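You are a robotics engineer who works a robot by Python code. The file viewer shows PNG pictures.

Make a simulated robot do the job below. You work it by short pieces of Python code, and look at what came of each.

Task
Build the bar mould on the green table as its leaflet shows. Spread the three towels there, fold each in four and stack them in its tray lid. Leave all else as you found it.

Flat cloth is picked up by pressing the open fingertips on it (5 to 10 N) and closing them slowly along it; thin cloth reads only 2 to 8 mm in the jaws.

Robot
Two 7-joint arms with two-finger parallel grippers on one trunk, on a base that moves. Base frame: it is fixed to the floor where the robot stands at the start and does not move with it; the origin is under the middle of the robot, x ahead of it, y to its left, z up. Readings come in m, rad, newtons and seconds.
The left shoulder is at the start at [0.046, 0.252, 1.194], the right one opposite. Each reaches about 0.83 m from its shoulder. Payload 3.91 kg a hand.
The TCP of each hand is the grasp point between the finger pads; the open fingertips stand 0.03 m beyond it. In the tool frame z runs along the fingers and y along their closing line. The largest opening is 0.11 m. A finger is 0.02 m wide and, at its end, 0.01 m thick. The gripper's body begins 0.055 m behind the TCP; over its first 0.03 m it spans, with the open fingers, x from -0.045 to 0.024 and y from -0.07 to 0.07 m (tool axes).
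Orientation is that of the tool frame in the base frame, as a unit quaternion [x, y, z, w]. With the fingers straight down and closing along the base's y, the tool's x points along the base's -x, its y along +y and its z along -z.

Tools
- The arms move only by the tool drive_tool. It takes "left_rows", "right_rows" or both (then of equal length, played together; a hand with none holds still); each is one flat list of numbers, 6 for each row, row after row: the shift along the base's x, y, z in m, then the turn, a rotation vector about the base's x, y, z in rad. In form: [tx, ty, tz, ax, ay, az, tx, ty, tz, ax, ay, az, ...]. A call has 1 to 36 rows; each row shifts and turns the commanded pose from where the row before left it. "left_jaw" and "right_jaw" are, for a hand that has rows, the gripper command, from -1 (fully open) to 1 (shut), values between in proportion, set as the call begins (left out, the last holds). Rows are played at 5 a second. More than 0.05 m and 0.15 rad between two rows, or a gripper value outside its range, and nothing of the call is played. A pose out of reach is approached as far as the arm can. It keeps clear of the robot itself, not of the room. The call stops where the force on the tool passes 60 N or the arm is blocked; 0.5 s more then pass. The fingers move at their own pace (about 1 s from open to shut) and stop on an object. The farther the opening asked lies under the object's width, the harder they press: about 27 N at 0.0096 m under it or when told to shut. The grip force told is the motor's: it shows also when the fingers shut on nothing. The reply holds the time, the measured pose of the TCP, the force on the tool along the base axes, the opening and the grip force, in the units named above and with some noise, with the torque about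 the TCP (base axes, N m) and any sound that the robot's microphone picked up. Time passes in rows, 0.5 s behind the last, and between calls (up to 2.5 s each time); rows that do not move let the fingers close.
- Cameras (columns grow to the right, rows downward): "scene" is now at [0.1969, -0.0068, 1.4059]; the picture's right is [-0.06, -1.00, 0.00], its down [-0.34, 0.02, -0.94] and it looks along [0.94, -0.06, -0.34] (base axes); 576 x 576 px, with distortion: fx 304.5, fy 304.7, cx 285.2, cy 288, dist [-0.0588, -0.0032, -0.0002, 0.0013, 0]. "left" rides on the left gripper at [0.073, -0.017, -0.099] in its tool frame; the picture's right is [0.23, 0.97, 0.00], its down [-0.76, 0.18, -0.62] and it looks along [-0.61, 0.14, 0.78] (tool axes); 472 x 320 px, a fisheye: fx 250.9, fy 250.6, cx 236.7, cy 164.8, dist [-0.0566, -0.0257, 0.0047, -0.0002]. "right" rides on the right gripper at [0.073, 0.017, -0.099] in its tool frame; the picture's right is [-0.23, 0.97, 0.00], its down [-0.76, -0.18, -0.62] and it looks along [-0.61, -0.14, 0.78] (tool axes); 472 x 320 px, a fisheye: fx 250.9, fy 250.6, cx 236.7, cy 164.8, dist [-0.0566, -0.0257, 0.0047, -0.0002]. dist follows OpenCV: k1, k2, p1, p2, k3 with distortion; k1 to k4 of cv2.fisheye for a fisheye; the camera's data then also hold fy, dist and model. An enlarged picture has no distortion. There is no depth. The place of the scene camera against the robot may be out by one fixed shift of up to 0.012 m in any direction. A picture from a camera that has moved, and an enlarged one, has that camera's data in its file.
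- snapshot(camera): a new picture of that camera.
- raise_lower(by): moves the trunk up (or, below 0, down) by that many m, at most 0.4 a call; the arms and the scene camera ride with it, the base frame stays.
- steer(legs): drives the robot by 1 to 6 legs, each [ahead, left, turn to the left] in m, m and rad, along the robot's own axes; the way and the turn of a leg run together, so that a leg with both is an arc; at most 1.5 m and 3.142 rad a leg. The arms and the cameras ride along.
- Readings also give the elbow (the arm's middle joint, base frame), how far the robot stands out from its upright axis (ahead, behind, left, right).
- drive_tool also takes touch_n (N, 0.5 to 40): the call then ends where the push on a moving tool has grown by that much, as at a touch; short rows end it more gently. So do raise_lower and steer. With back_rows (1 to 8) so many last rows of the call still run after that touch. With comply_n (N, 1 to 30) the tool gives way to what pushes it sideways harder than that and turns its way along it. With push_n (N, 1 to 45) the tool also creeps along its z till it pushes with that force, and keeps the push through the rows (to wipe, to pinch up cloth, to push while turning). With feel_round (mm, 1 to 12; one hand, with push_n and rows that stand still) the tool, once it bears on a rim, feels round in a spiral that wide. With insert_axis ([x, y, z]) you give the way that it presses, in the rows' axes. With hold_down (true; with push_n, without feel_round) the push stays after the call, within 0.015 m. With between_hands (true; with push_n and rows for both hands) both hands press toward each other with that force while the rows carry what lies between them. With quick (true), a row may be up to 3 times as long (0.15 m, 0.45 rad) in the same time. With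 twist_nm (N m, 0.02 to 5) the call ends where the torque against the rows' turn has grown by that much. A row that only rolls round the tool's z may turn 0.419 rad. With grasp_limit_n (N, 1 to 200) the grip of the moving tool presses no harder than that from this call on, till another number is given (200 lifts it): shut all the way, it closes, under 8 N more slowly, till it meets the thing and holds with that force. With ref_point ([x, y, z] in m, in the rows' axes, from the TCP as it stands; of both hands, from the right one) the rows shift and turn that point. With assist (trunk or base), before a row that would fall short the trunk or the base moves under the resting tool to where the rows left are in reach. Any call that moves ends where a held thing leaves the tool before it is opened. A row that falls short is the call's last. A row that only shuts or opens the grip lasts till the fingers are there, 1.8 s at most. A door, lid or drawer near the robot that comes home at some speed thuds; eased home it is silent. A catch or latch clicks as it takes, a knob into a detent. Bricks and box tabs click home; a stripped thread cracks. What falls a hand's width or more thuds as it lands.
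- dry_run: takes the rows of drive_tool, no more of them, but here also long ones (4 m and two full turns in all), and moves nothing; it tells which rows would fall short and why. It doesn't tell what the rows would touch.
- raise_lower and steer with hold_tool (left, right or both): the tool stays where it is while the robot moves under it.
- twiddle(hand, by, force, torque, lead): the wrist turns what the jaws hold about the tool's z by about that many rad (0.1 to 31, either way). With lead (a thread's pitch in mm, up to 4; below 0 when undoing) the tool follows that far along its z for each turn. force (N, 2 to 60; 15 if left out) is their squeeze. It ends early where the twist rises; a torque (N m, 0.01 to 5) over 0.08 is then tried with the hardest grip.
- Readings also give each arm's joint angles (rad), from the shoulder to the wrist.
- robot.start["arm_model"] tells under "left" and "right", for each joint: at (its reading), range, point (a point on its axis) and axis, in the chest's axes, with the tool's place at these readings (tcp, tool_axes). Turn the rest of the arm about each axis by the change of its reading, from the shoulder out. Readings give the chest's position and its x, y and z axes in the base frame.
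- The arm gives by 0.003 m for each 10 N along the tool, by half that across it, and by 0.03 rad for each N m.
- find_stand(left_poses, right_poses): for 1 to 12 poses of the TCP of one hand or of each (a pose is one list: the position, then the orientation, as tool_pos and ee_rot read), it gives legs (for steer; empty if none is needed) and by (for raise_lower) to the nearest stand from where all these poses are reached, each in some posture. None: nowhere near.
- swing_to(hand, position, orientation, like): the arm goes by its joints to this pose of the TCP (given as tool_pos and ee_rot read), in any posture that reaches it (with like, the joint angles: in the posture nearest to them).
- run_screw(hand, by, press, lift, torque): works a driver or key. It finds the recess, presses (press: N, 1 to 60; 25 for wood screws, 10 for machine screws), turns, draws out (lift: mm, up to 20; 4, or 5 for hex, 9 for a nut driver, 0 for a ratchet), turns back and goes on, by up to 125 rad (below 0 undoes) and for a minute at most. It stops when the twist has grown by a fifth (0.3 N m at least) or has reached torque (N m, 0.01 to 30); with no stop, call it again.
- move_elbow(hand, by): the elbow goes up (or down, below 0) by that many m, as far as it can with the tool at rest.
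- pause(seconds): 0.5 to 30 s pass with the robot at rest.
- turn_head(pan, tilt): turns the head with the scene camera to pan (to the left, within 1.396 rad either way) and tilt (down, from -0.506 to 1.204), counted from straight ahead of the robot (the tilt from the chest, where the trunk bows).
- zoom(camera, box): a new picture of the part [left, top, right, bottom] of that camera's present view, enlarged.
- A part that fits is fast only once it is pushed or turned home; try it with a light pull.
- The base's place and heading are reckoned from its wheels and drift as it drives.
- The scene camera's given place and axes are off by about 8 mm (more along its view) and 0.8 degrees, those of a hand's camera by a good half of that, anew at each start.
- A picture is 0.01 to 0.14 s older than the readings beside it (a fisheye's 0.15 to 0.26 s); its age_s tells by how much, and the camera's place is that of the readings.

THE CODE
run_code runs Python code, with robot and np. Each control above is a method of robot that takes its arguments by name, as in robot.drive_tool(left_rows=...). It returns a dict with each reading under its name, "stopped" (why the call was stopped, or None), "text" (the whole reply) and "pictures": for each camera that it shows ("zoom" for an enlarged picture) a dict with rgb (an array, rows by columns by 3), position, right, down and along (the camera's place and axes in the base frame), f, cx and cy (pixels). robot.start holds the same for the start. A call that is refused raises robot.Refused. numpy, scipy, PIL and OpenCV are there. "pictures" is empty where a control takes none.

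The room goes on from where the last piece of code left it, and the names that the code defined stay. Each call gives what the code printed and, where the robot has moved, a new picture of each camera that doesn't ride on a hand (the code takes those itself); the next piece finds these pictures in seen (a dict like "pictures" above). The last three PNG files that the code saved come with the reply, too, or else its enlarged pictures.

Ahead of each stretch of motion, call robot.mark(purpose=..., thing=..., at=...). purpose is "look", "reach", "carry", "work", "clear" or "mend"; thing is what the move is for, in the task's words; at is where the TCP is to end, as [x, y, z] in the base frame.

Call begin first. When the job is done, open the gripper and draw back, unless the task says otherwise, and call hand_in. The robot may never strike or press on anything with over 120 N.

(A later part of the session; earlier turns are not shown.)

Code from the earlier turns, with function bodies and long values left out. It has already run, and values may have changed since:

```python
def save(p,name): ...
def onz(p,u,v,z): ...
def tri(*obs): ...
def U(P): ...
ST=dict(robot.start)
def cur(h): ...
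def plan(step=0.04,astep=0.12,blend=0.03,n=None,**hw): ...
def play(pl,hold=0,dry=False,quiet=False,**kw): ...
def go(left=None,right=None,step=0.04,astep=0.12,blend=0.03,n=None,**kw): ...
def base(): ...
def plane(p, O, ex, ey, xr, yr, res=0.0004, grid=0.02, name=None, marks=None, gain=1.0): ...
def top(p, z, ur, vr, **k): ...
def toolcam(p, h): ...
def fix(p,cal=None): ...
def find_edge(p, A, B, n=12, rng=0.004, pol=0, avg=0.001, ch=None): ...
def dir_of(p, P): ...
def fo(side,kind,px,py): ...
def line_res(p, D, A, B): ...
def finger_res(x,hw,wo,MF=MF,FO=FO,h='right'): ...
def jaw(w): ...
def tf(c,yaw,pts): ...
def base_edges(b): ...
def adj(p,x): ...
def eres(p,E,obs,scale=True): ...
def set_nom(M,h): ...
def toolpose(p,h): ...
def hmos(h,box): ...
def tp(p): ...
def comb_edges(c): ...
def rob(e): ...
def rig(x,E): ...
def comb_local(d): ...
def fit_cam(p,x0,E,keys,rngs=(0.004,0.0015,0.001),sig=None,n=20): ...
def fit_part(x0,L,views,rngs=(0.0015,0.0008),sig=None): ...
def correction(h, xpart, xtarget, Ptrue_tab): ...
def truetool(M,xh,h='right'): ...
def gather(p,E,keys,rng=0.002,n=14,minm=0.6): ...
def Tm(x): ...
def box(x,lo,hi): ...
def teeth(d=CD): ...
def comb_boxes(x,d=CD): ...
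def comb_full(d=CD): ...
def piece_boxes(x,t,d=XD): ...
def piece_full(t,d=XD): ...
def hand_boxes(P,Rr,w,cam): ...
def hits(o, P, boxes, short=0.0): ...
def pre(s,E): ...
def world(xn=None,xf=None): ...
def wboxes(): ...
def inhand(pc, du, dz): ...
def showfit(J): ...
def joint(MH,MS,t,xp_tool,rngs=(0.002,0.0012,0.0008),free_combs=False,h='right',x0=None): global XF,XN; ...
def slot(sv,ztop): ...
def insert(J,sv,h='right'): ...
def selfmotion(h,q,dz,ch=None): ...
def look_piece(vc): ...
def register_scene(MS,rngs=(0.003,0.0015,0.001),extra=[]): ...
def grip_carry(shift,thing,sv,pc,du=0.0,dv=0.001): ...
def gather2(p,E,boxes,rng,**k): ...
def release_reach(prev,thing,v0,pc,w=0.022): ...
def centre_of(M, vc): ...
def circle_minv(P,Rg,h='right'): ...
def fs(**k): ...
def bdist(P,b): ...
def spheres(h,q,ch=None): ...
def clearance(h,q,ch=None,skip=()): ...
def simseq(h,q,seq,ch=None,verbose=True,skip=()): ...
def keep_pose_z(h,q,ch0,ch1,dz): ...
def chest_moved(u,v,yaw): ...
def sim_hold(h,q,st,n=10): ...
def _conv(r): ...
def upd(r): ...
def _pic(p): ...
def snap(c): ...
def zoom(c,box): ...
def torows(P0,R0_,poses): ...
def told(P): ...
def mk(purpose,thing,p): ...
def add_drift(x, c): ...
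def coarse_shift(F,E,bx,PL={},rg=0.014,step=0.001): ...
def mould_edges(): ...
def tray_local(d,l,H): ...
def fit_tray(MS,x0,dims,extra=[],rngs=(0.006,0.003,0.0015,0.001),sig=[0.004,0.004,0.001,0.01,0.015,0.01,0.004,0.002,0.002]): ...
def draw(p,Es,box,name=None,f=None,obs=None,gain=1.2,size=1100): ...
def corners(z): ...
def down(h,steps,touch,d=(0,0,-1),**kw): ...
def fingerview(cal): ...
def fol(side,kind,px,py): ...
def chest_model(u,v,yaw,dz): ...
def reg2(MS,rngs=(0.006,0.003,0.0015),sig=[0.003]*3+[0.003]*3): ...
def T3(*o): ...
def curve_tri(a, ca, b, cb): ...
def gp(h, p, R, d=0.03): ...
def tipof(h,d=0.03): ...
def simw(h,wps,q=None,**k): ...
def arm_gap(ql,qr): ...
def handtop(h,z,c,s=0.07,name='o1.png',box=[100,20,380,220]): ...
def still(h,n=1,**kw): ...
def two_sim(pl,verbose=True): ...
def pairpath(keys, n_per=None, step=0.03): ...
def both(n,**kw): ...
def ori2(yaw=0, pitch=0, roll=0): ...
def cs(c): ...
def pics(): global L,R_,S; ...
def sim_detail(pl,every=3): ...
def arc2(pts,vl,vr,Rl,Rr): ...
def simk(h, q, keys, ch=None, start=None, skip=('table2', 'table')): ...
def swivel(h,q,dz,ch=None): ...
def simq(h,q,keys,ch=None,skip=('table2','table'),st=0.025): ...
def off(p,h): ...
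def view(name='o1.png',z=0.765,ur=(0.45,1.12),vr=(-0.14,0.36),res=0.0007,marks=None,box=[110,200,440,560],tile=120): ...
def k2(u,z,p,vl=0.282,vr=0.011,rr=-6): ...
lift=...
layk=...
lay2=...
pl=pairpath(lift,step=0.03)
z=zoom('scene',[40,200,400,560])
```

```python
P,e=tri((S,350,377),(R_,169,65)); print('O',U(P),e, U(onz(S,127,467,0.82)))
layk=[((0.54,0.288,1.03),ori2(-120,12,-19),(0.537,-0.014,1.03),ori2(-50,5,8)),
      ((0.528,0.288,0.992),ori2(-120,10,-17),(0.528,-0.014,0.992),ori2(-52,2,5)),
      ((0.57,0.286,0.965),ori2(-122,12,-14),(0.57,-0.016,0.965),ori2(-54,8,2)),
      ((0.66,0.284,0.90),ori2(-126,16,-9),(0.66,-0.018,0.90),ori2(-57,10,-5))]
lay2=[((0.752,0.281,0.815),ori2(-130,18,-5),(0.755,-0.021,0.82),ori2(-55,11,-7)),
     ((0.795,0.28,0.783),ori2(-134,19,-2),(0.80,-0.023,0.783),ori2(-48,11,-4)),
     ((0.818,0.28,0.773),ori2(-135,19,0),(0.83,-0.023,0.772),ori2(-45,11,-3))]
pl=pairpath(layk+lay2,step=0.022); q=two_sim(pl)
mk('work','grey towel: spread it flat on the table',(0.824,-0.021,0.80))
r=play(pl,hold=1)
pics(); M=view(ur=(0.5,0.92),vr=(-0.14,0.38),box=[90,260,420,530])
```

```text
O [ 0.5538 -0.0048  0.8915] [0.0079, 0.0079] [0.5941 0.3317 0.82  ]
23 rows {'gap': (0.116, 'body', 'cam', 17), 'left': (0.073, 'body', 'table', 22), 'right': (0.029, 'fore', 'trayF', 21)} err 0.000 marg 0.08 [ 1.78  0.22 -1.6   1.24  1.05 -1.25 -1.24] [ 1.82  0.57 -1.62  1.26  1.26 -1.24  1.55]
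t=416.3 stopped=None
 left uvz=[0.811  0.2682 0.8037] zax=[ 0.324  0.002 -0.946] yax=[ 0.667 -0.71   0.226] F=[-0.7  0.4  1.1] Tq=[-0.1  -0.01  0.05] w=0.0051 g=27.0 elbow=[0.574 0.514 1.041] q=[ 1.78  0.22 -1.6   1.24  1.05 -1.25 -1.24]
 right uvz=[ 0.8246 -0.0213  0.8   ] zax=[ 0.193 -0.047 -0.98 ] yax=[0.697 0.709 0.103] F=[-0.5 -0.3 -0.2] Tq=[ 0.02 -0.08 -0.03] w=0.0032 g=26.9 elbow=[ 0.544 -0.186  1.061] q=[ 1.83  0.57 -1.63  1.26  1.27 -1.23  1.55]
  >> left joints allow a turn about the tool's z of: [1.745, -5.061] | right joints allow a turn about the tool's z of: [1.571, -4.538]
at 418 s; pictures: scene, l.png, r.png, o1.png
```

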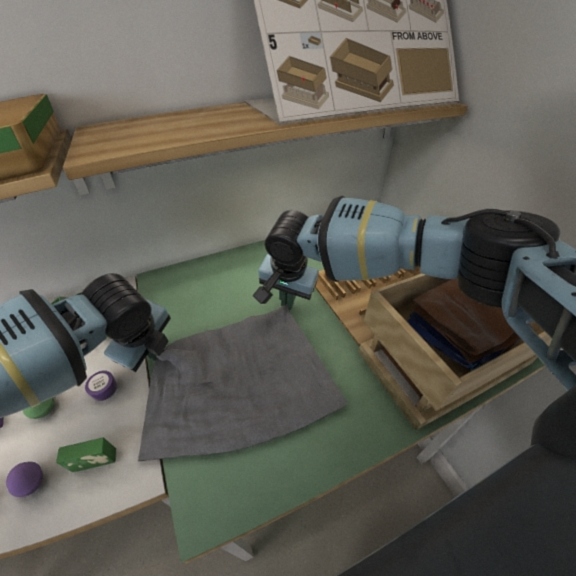

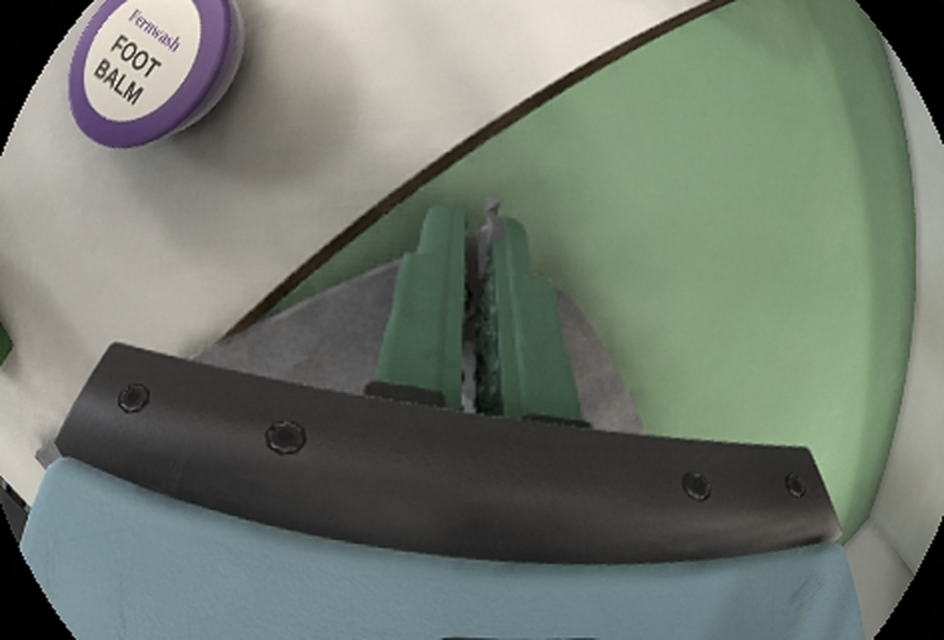

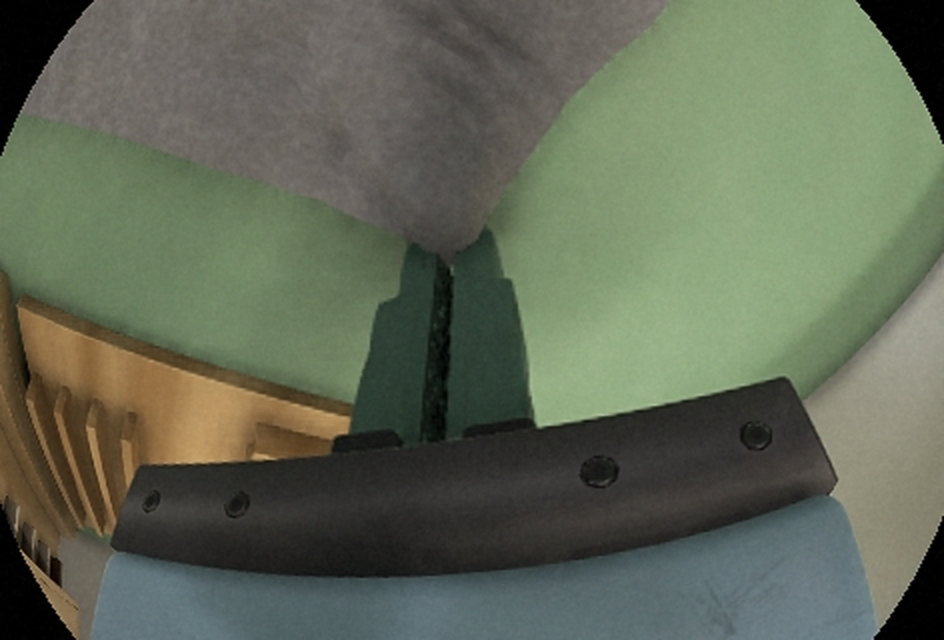

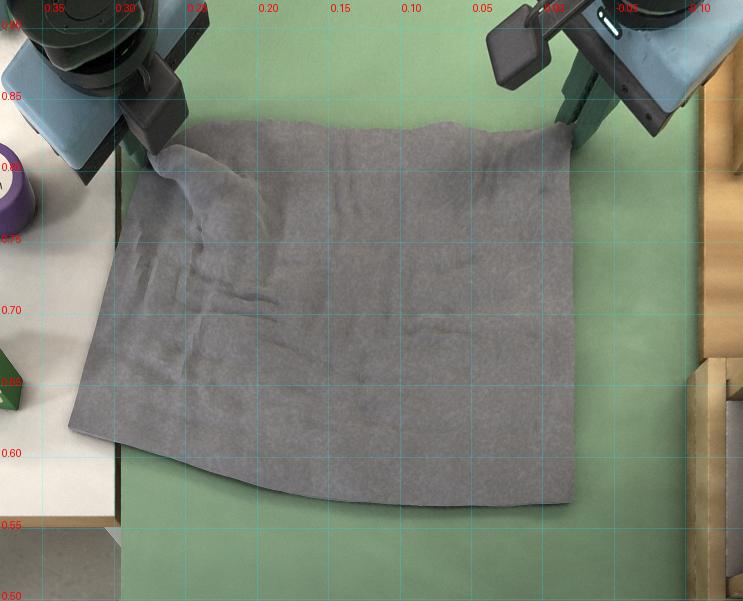

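```python
mk('reach','grey towel, near edge',(0.592,0.022,0.80))
keys=[((0.820,0.282,0.80),ori2(-133,19,0),(0.831,-0.023,0.80),ori2(-42,11,-3)),
      ((0.78,0.283,0.84),ori2(-122,14,0),(0.78,-0.005,0.84),ori2(0,8,-5)),
      ((0.69,0.285,0.84),ori2(-110,5,0),(0.68,0.02,0.84),ori2(55,3,-7)),
      ((0.632,0.285,0.805),ori2(-105,0,0),(0.592,0.02,0.805),ori2(90,0,-6))]
pl=pairpath(keys,step=0.035); pl={h:[cur(h)]*3+pl[h] for h in pl}; q=two_sim(pl)
r=play(pl,hold=2,left_jaw=jaw(0.06),right_jaw=jaw(0.06))
M=view(ur=(0.5,0.92),vr=(-0.14,0.38),box=[90,260,420,530])
handtop('left',0.765,(0.63,0.285),s=0.08,name='o2.png'); handtop('right',0.765,(0.61,0.02),s=0.08,name='o3.png')
```

```text
25 rows {'gap': (0.083, 'body', 'body', 21), 'left': (0.074, 'body', 'table', 0), 'right': (0.029, 'fore', 'trayL', 0)} err 0.000 marg 0.38 [ 1.73  0.39 -1.5   1.82  1.27 -1.59 -0.43] [ 1.98  0.77 -1.84  2.14  1.34 -1.43 -0.17]
t=424.4 stopped=None
 left uvz=[0.6347 0.2721 0.8369] zax=[ 0.004  0.004 -1.   ] yax=[ 0.965 -0.262  0.003] F=[0.3 0.3 0.3] Tq=[-0.03  0.04 -0.01] w=0.0598 g=0.2 elbow=[0.556 0.571 1.027] q=[ 1.72  0.39 -1.49  1.82  1.25 -1.6  -0.43]
 right uvz=[0.5916 0.0231 0.8357] zax=[ 0.007 -0.106 -0.994] yax=[-1.    -0.003 -0.006] F=[-0.2  0.   0. ] Tq=[-0.01 -0.03  0.  ] w=0.0602 g=0.0 elbow=[ 0.511 -0.245  1.102] q=[ 1.97  0.78 -1.83  2.14  1.33 -1.44 -0.17]
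  >> left_mean force: [0.27, -0.1, 0.27] | right_mean force: [-0.2, -0.1, 0.15] | left joints allow a turn about the tool's z of: [2.618, -3.665] | right joints allow a turn about the tool's z of: [3.142, -2.793]
at 424 s; pictures: scene, o1.png, o2.png, o3.png
```

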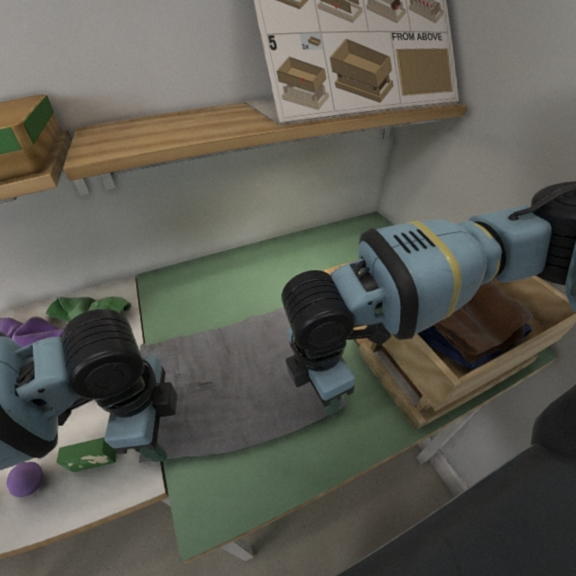

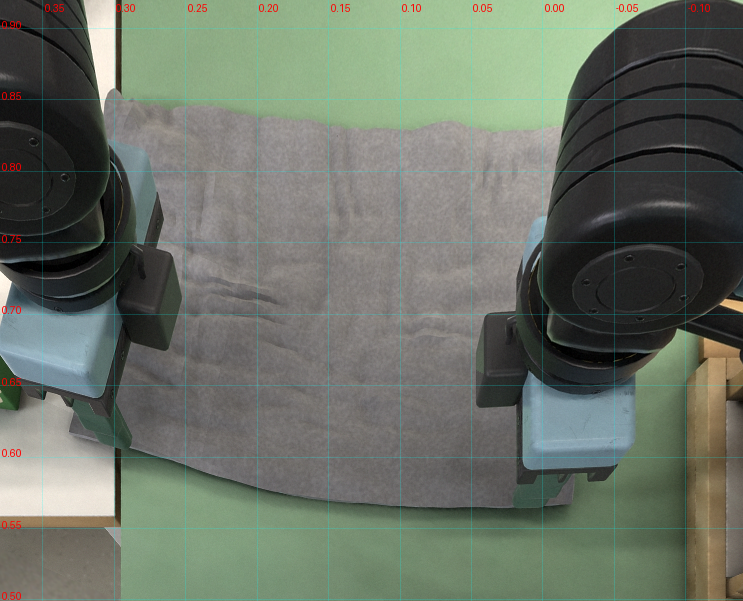

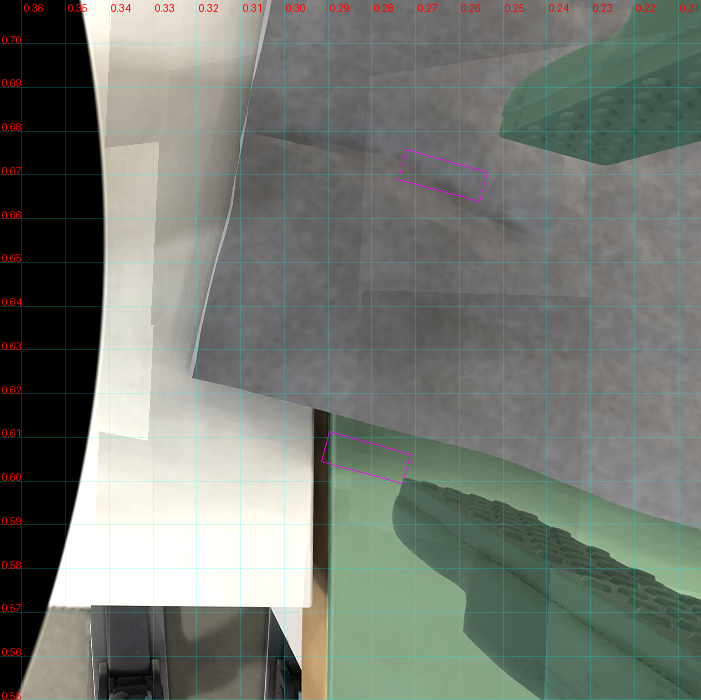

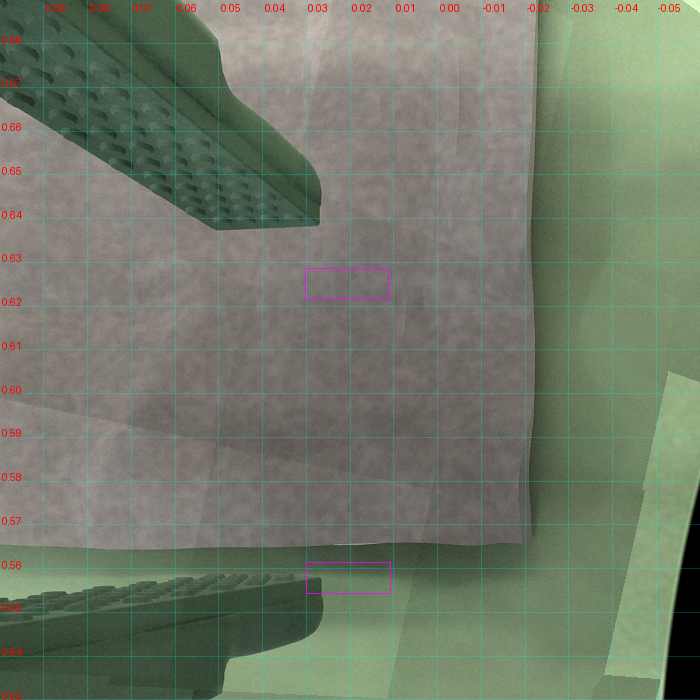

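```python
keys=[((0.634,0.2855,0.785),ori2(-105,0,0),(0.5905,0.02,0.785),ori2(90,0,-6)),((0.634,0.2855,0.770),ori2(-105,0,0),(0.5905,0.02,0.770),ori2(90,0,-6))]
pl=pairpath(keys,step=0.016); two_sim(pl); r=play(pl,quiet=True,left_jaw=jaw(0.04),right_jaw=jaw(0.04))
r=both(6,push_n=6)
print(tipof('left'),tipof('right'))
mk('work','grey towel: first fold',(0.77,0.0,0.83))
if min(ST['left_force'][2],ST['right_force'][2])>3.5:
    r=both(5,left_jaw=1,right_jaw=1,push_n=6)
    if min(ST['left_gripper_width'],ST['right_gripper_width'])>0.003:
        keys=[((0.626,0.285,0.771),ori2(-101,0,0),(0.591,0.018,0.770),ori2(90,0,-6)),((0.590,0.282,0.773),ori2(-90,0,0),(0.591,0.014,0.773),ori2(90,0,-7))]
        pl=pairpath(keys,step=0.014); two_sim(pl); r=play(pl,hold=1)
pics(); M=view(ur=(0.5,0.92),vr=(-0.14,0.38),box=[90,260,420,530])
for h,c in (('left',L),('right',R_)): top(c,0.765,(0.55,0.9),(0.2,0.38) if h=='left' else (-0.1,0.08),res=0.0005,grid=0.05,gain=1.5,name='t_%s.png'%h)
```

```text
4 rows {'gap': (0.084, 'body', 'body', 0), 'left': (0.089, 'body', 'table', 3), 'right': (0.033, 'cam', 'trayL', 1)} err 0.000 marg 0.38 [ 1.66  0.39 -1.52  1.77  1.2  -1.54 -0.46] [ 1.91  0.76 -1.87  2.1   1.25 -1.39 -0.16]
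t=427.2 stopped=None
 left uvz=[0.6373 0.2741 0.7971] zax=[ 0.  0. -1.] yax=[ 0.967 -0.255  0.   ] F=[-0.2  1.1  6.1] Tq=[-0.03 -0.05  0.01] w=0.0397 g=0.0 elbow=[0.549 0.568 1.007] q=[ 1.65  0.38 -1.52  1.76  1.19 -1.54 -0.46]
 right uvz=[0.5908 0.0224 0.7944] zax=[-0.002 -0.1   -0.995] yax=[-1.     0.004  0.001] F=[-0.3 -1.1  8.2] Tq=[ 0.   -0.07 -0.01] w=0.0400 g=0.2 elbow=[ 0.512 -0.241  1.079] q=[ 1.89  0.76 -1.87  2.08  1.24 -1.38 -0.17]
  >> left_mean force: [0.13, 0.79, 3.65] | right_mean force: [-0.08, -0.2, 3.32] | left joints allow a turn about the tool's z of: [2.618, -3.84] | right joints allow a turn about the tool's z of: [3.316, -2.793]
[0.6343 0.2861 0.7651] [0.5908 0.0194 0.7646]
t=429.5 stopped=None
 left uvz=[0.6371 0.2733 0.7968] zax=[-0.001  0.001 -1.   ] yax=[ 0.967 -0.255 -0.002] F=[-0.1  0.7  6.2] Tq=[0.01 0.03 0.02] w=0.0042 g=27.3 elbow=[0.549 0.568 1.007] q=[ 1.65  0.38 -1.52  1.75  1.19 -1.54 -0.46]
 right uvz=[0.5909 0.0224 0.7948] zax=[-0.001 -0.103 -0.995] yax=[-1.     0.004  0.001] F=[ 0.9 -0.5  5.7] Tq=[-0.02  0.06 -0.01] w=0.0045 g=27.3 elbow=[ 0.512 -0.241  1.079] q=[ 1.89  0.76 -1.86  2.09  1.24 -1.39 -0.17]
  >> left_mean force: [0.11, 0.87, 6.31] | right_mean force: [0.45, -0.92, 5.88] | left joints allow a turn about the tool's z of: [2.618, -3.84] | right joints allow a turn about the tool's z of: [3.316, -2.793]
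5 rows {'gap': (0.081, 'body', 'body', 3), 'left': (0.088, 'body', 'table', 0), 'right': (0.029, 'cam', 'trayL', 3)} err 0.000 marg 0.40 [ 1.61  0.4  -1.5   1.92  1.16 -1.61 -0.08] [ 1.91  0.77 -1.86  2.1   1.26 -1.41 -0.17]
t=430.8 stopped=None
 left uvz=[0.5937 0.2706 0.8032] zax=[ 0.002 -0.001 -1.   ] yax=[ 1.    -0.004  0.002] F=[0.5 0.2 0.2] Tq=[-0.02  0.05 -0.06] w=0.0038 g=27.0 elbow=[0.54  0.575 0.994] q=[ 1.6   0.4  -1.5   1.92  1.15 -1.61 -0.09]
 right uvz=[0.5911 0.0172 0.8007] zax=[-0.001 -0.12  -0.993] yax=[-1.    -0.003  0.002] F=[-0.7 -0.1  0.4] Tq=[ 0.03 -0.06  0.01] w=0.0042 g=27.2 elbow=[ 0.51  -0.242  1.083] q=[ 1.9   0.77 -1.86  2.1   1.25 -1.41 -0.18]
  >> left joints allow a turn about the tool's z of: [2.967, -3.316] | right joints allow a turn about the tool's z of: [3.316, -2.793]
at 431 s; pictures: scene, o1.png, t_left.png, t_right.png
```

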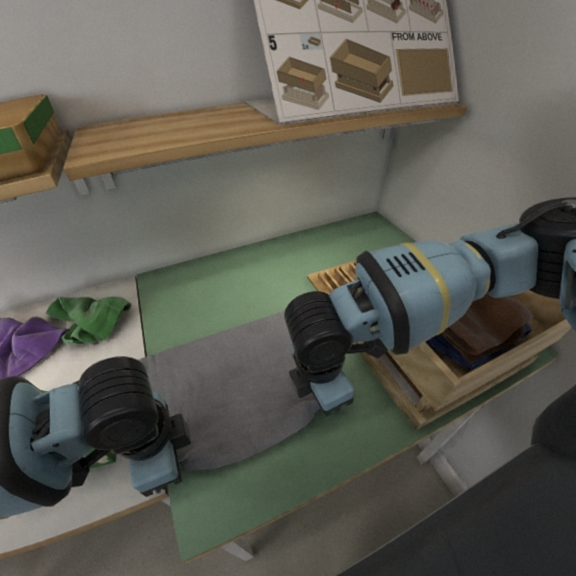

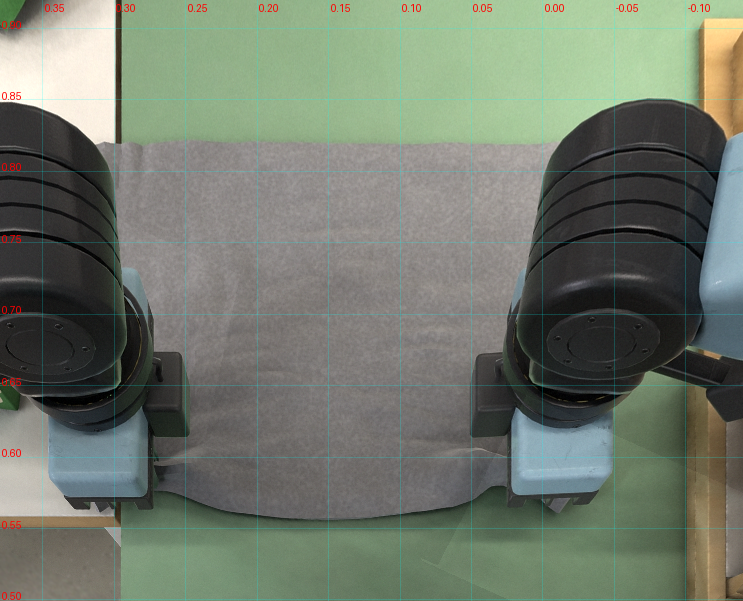

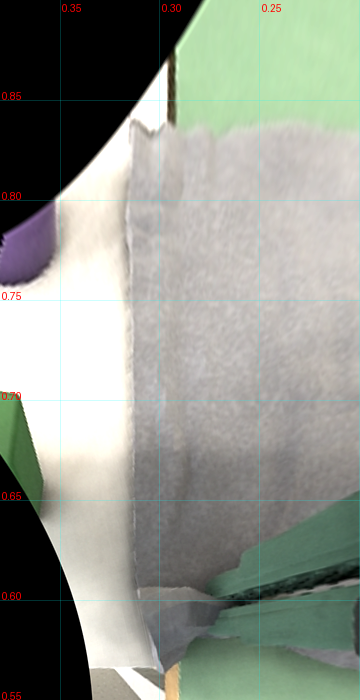

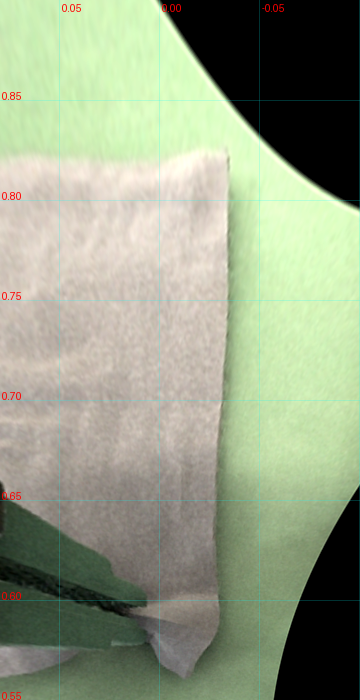

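```python
pts=[(0.596,0.788,0.05),(0.614,0.818,0.2),(0.648,0.842,0.4),(0.687,0.847,0.6),(0.73,0.828,0.8),(0.757,0.80,1.0)]
keys=arc2(pts,lambda f:0.282,lambda f:0.014-0.003*f,lambda f:ori2(-90,-10*f,0),lambda f:ori2(90,-10*f,-7))
pl=pairpath(keys,step=0.018); q=two_sim(pl)
r=play(pl,hold=1)
M=view(ur=(0.6,0.92),vr=(-0.14,0.38),box=[110,280,380,460])
```

```text
14 rows {'gap': (0.081, 'body', 'body', 0), 'left': (0.054, 'wrist', 'shelf', 13), 'right': (0.029, 'cam', 'trayL', 0)} err 0.000 marg 0.30 [ 1.76  0.12 -1.39  0.99  1.39 -1.65 -0.72] [ 1.94  0.46 -1.75  1.23  1.59 -1.53 -0.78]
t=434.4 stopped=None
 left uvz=[0.7649 0.27   0.8302] zax=[-0.179 -0.002 -0.984] yax=[ 0.984  0.004 -0.179] F=[ 0.3 -0.1 -0.1] Tq=[ 0.   -0.01 -0.02] w=0.0038 g=26.8 elbow=[0.574 0.481 1.038] q=[ 1.76  0.12 -1.38  0.99  1.38 -1.65 -0.72]
 right uvz=[0.7623 0.0147 0.8293] zax=[-0.174 -0.119 -0.978] yax=[-0.985  0.02   0.173] F=[-0.4 -0.  -0.1] Tq=[ 0.01 -0.11  0.02] w=0.0042 g=26.4 elbow=[ 0.564 -0.153  1.087] q=[ 1.93  0.46 -1.73  1.23  1.58 -1.54 -0.78]
  >> left joints allow a turn about the tool's z of: [2.269, -3.84] | right joints allow a turn about the tool's z of: [3.665, -2.094]
at 434 s; pictures: scene, o1.png
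```

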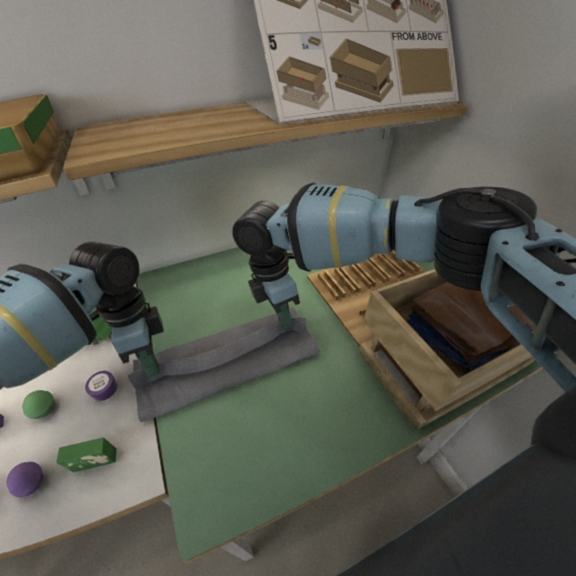

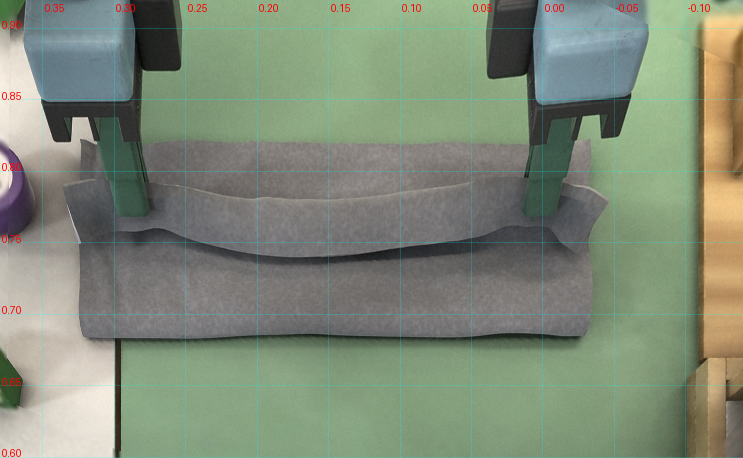

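```python
def k2(u,z,p,vl=0.282,vr=0.011,rr=-6): return ((u,vl,z),ori2(-90,p,0),(u,vr,z),ori2(90,p,rr))
keys=[k2(0.755,0.780,-6),k2(0.785,0.778,0),k2(0.835,0.782,11),k2(0.85,0.815,19)]
pl=pairpath(keys,step=0.014); pl={h:[cur(h)]*3+pl[h] for h in pl}; q=two_sim(pl)
r=play(pl,hold=2,left_jaw=jaw(0.06),right_jaw=jaw(0.06))
pics(); M=view(ur=(0.6,0.92),vr=(-0.14,0.38),box=[110,280,380,460])
```

```text
14 rows {'gap': (0.084, 'body', 'body', 0), 'left': (0.054, 'wrist', 'shelf', 0), 'right': (0.058, 'fore', 'trayF', 4)} err 0.000 marg 0.36 [ 1.79  0.17 -1.46  1.12  1.04 -1.33 -0.59] [ 1.96  0.51 -1.76  1.34  1.21 -1.2  -0.64]
t=438.2 stopped=None
 left uvz=[0.8432 0.27   0.8462] zax=[ 0.325 -0.003 -0.946] yax=[0.946 0.002 0.325] F=[0.1 0.1 0.3] Tq=[-0.01  0.03 -0.01] w=0.0605 g=0.1 elbow=[0.576 0.5   1.049] q=[ 1.8   0.18 -1.46  1.12  1.04 -1.32 -0.59]
 right uvz=[0.8399 0.0146 0.8427] zax=[ 0.323 -0.103 -0.941] yax=[-0.946 -0.038 -0.321] F=[ 0.1 -0.2  0.3] Tq=[0.01 0.01 0.02] w=0.0602 g=0.0 elbow=[ 0.559 -0.168  1.1  ] q=[ 1.97  0.51 -1.78  1.34  1.22 -1.19 -0.64]
  >> left_mean force: [0.14, 0.12, 0.32] | right_mean force: [-0.21, -0.24, 0.33] | left joints allow a turn about the tool's z of: [2.443, -4.189] | right joints allow a turn about the tool's z of: [4.712, -2.443]
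at 438 s; pictures: scene, l.png, r.png, o1.png
```

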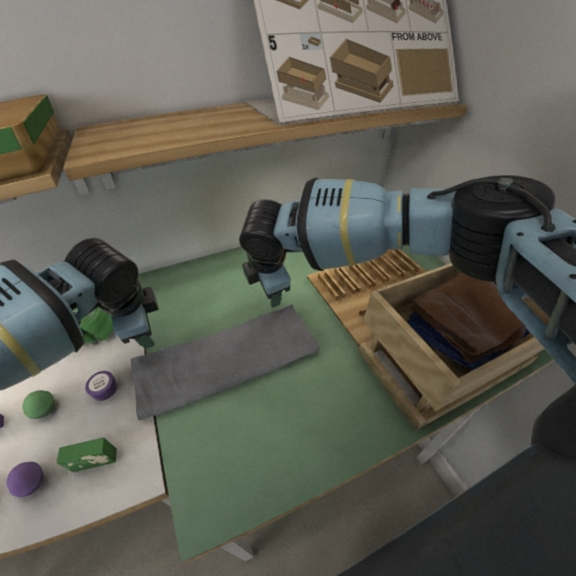

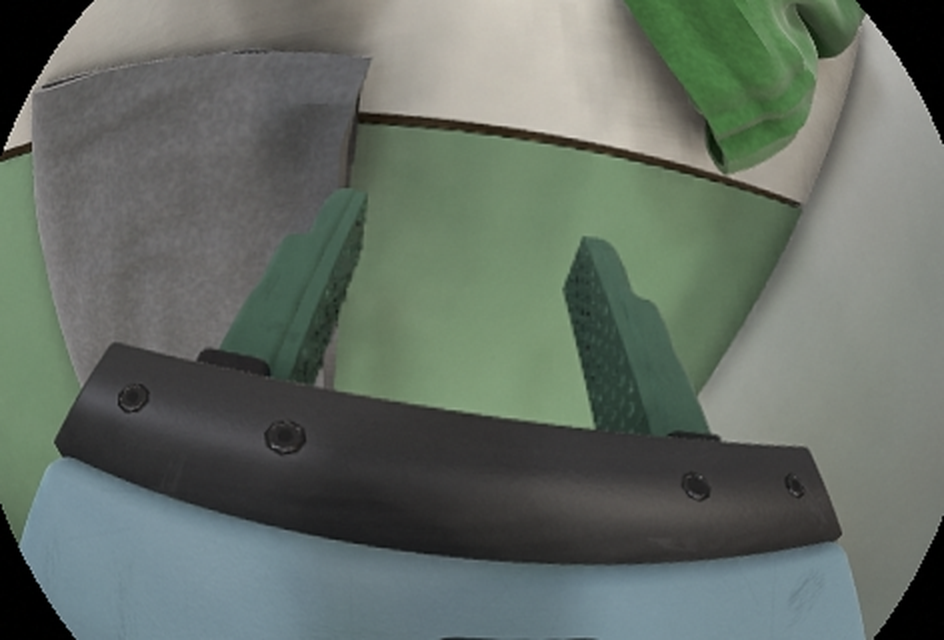

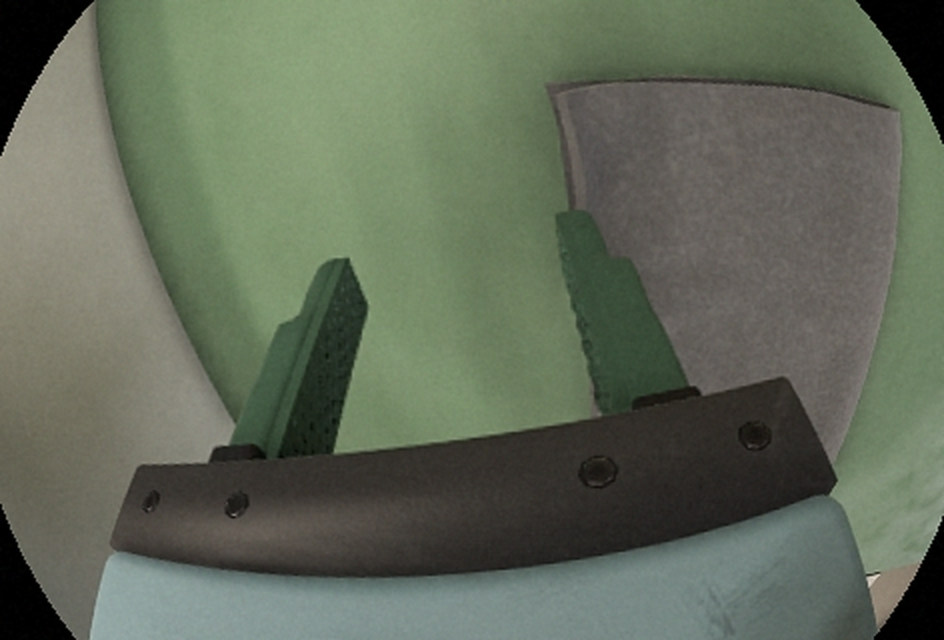

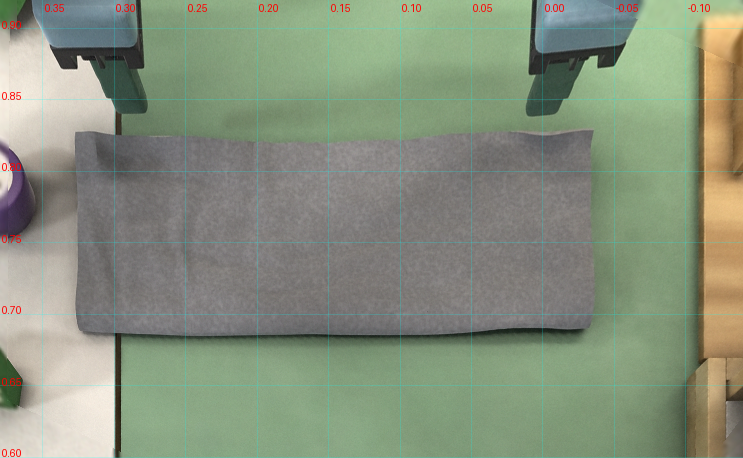

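```python
keys=[((0.825,0.33,0.875),ori2(-80,18,-3),(0.81,0.002,0.835),ori2(62,12,-4)),
      ((0.74,0.44,0.905),ori2(-65,12,0),(0.772,-0.007,0.83),ori2(25,5,-2)),
      ((0.64,0.54,0.92),ori2(-45,10,0),(0.758,-0.009,0.805),ori2(0,3,0))]
pl=pairpath(keys,step=0.035); q=two_sim(pl)
simk('right',q['right'],[('pick',(0.759,-0.009,0.768),ori2(0,1,0)),('drag',(0.757,-0.036,0.775),ori2(0,1,0))])
mk('reach','grey towel, right edge',(0.757,-0.009,0.80))
r=play(pl,hold=2,right_jaw=jaw(0.04))
handtop('right',0.768,(0.76,-0.0),s=0.08,name='o3.png')
```

```text
16 rows {'gap': (0.095, 'body', 'body', 0), 'left': (0.059, 'wrist', 'shelf', 1), 'right': (0.052, 'fore', 'trayL', 15)} err 0.000 marg 0.36 [ 1.75  1.15 -1.2   2.16  1.38 -1.62  0.18] [ 1.89  0.68 -1.64  1.53  1.41 -1.36  0.87]
pick     el [ 0.532 -0.208  1.065] q [ 1.83  0.64 -1.66  1.44  1.41 -1.32  0.83] clr (0.024, 'fore', 'trayL') err 0.000 marg 0.66
drag     el [ 0.521 -0.225  1.07 ] q [ 1.84  0.71 -1.66  1.46  1.42 -1.32  0.79] clr (0.024, 'fore', 'trayF') err 0.000 marg 0.68
t=441.9 stopped=None
 left uvz=[0.6375 0.5283 0.9513] zax=[ 0.169  0.002 -0.986] yax=[0.698 0.706 0.121] F=[-0.3  0.3 -0.1] Tq=[-0.04 -0.04 -0.01] w=0.0605 g=0.0 elbow=[0.412 0.764 1.095] q=[ 1.77  1.15 -1.21  2.15  1.39 -1.62  0.18]
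 right uvz=[ 0.7561 -0.0092  0.8349] zax=[ 0.057  0.    -0.998] yax=[0.008 1.    0.001] F=[-0.1 -0.   0.3] Tq=[-0.01 -0.01  0.  ] w=0.0403 g=0.1 elbow=[ 0.527 -0.22   1.08 ] q=[ 1.88  0.69 -1.63  1.54  1.4  -1.36  0.88]
  >> left_mean force: [-0.24, 0.65, 0.16] | right_mean force: [-0.16, -0.35, 0.1] | left joints allow a turn about the tool's z of: [3.142, -2.793] | right joints allow a turn about the tool's z of: [2.094, -3.84]
at 442 s; pictures: scene, o3.png
```

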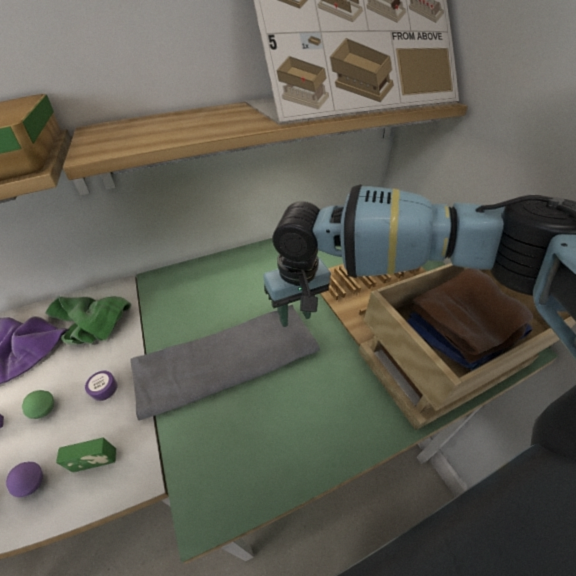

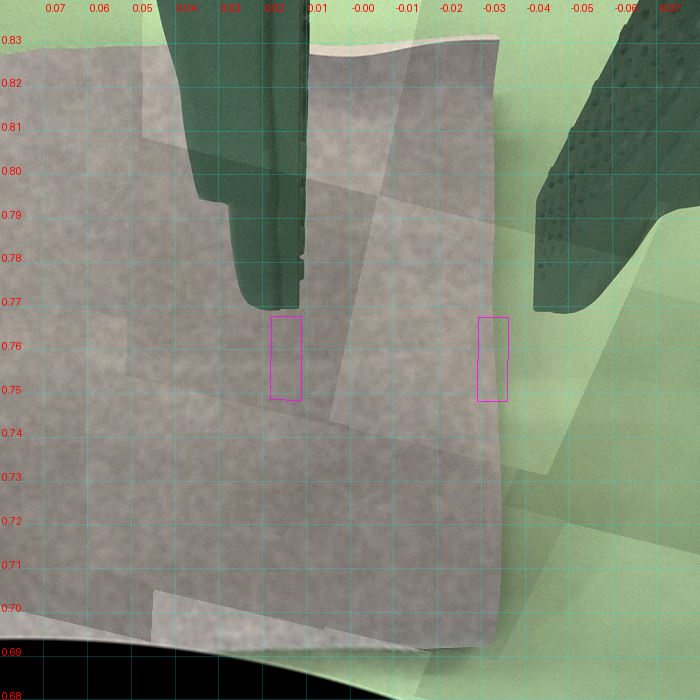

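```python
r=go(right=[gp('right',(0.759,-0.007,0.773),ori2(0,1,0))],step=0.025,quiet=True)
r=still('right',6,push_n=7); print(tipof('right'))
mk('work','grey towel: second fold',(0.75,0.218,0.835))
if ST['right_force'][2]>4:
    r=still('right',5,right_jaw=1,push_n=7)
    if ST['right_gripper_width']>0.007:
        r=go(right=[gp('right',(0.759,-0.013,0.775),ori2(0,1,0)),gp('right',(0.757,-0.036,0.777),ori2(0,1,0))],step=0.014,blend=0.005,hold=1)
pics(); M=view(ur=(0.6,0.92),vr=(-0.14,0.38),box=[110,280,380,460])
```

```text
t=444.1 stopped=None
 right uvz=[ 0.7589 -0.0071  0.7982] zax=[ 0.019 -0.003 -1.   ] yax=[ 0.     1.    -0.003] F=[-1.3 -0.7  6.1] Tq=[-0.01  0.02  0.  ] w=0.0403 g=0.0 elbow=[ 0.534 -0.207  1.066] q=[ 1.84  0.64 -1.67  1.44  1.41 -1.32  0.83]
  >> left_mean force: [-0.43, 0.46, -0.02] | right_mean force: [-0.75, -0.29, 3.74] | right joints allow a turn about the tool's z of: [2.094, -3.84]
[ 0.7594 -0.0071  0.7682]
t=446.3 stopped=None
 right uvz=[ 0.7593 -0.0061  0.799 ] zax=[ 0.022 -0.001 -1.   ] yax=[-0.004  1.    -0.001] F=[-0.4  0.5  7.3] Tq=[-0.03 -0.03  0.02] w=0.0096 g=26.6 elbow=[ 0.534 -0.207  1.066] q=[ 1.84  0.64 -1.66  1.44  1.41 -1.32  0.83]
  >> left_mean force: [-0.46, 0.49, -0.02] | right_mean force: [0.25, 0.46, 7.14] | right joints allow a turn about the tool's z of: [2.094, -3.84]
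t=447.3 stopped=None
 right uvz=[ 0.7554 -0.0376  0.8034] zax=[ 0.016  0.004 -1.   ] yax=[-0.004  1.     0.004] F=[-0.2  0.5  1.3] Tq=[-0.01 -0.01  0.01] w=0.0090 g=24.6 elbow=[ 0.52  -0.226  1.069] q=[ 1.83  0.71 -1.65  1.47  1.42 -1.32  0.78]
  >> right joints allow a turn about the tool's z of: [2.269, -3.665]
at 447 s; pictures: scene, l.png, r.png, o1.png
```

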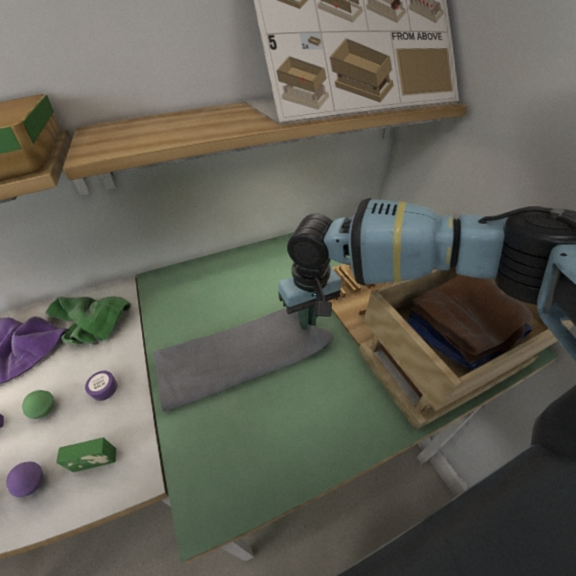

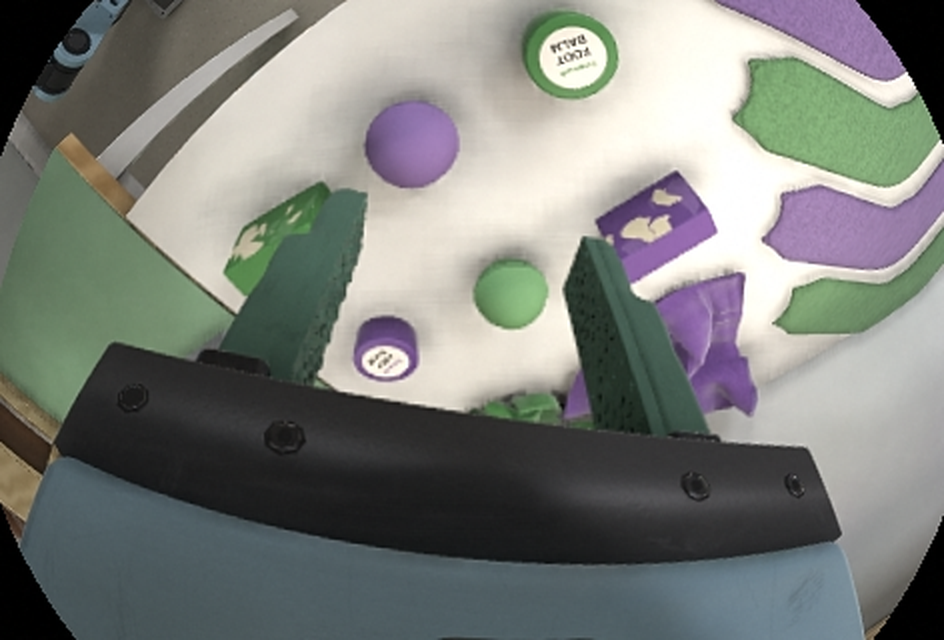

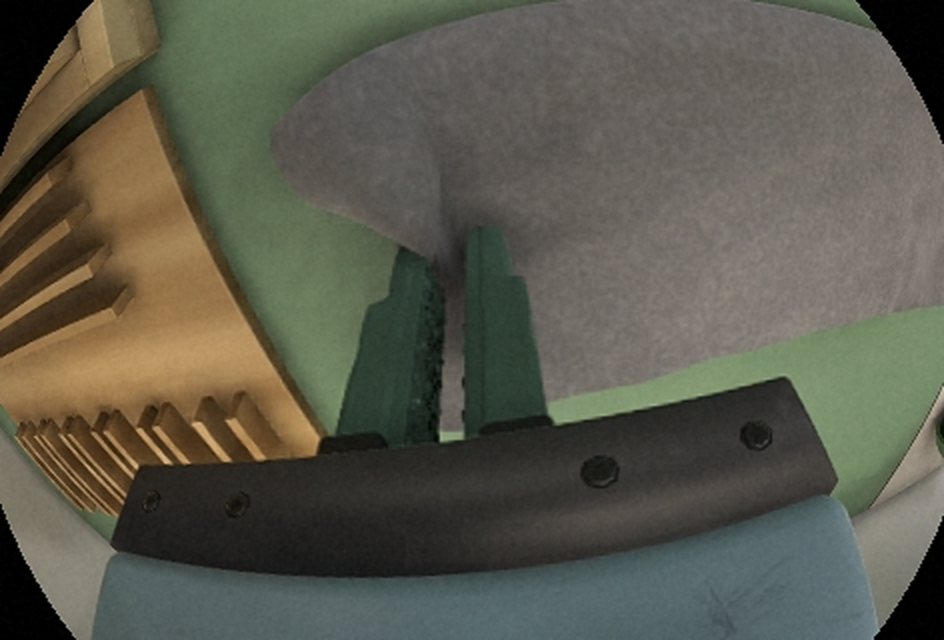

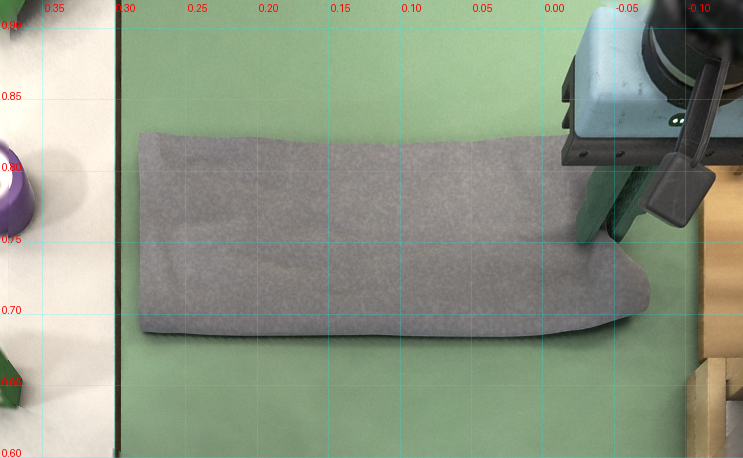

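```python
pts=[(-0.031,0.797,2,0),(-0.003,0.84,3,0),(0.046,0.875,6,0),(0.105,0.885,8,-2),(0.164,0.862,10,-4),(0.197,0.832,11,-5),(0.215,0.807,12,-5)]
w=[gp('right',(0.756,v,z),ori2(0,p,rl)) for v,z,p,rl in pts]
pl=plan(step=0.022,right=w,blend=0.02); sim_detail(pl,8)
r=play(pl,hold=1)
pics(); M=view(ur=(0.6,0.92),vr=(-0.04,0.38),box=[110,280,380,460],res=0.0005)
```

```text
0  | r el [ 0.52 -0.23  1.07] q [ 1.9  0.7 -1.6  1.5  1.4 -1.3  0.8] (0.034, 'fore', 'trayF')
8  | r el [ 0.56 -0.16  1.12] q [ 2.   0.5 -1.6  1.6  1.4 -1.5  1.1] (0.094, 'body', 'shelf')
16  | r el [ 0.58 -0.04  1.08] q [ 1.9  0.1 -1.7  1.3  1.2 -1.4  1.3] (0.089, 'elbow', 'trayL')
t=451.1 stopped=None
 right uvz=[0.7503 0.2177 0.8354] zax=[ 0.203 -0.087 -0.975] yax=[ 0.007  0.996 -0.088] F=[-0.2 -0.1 -0.1] Tq=[ 0.   -0.01  0.03] w=0.0090 g=24.5 elbow=[ 0.584 -0.041  1.078] q=[ 1.9   0.12 -1.7   1.33  1.24 -1.41  1.27]
  >> right joints allow a turn about the tool's z of: [2.443, -4.189]
at 451 s; pictures: scene, l.png, r.png, o1.png
```

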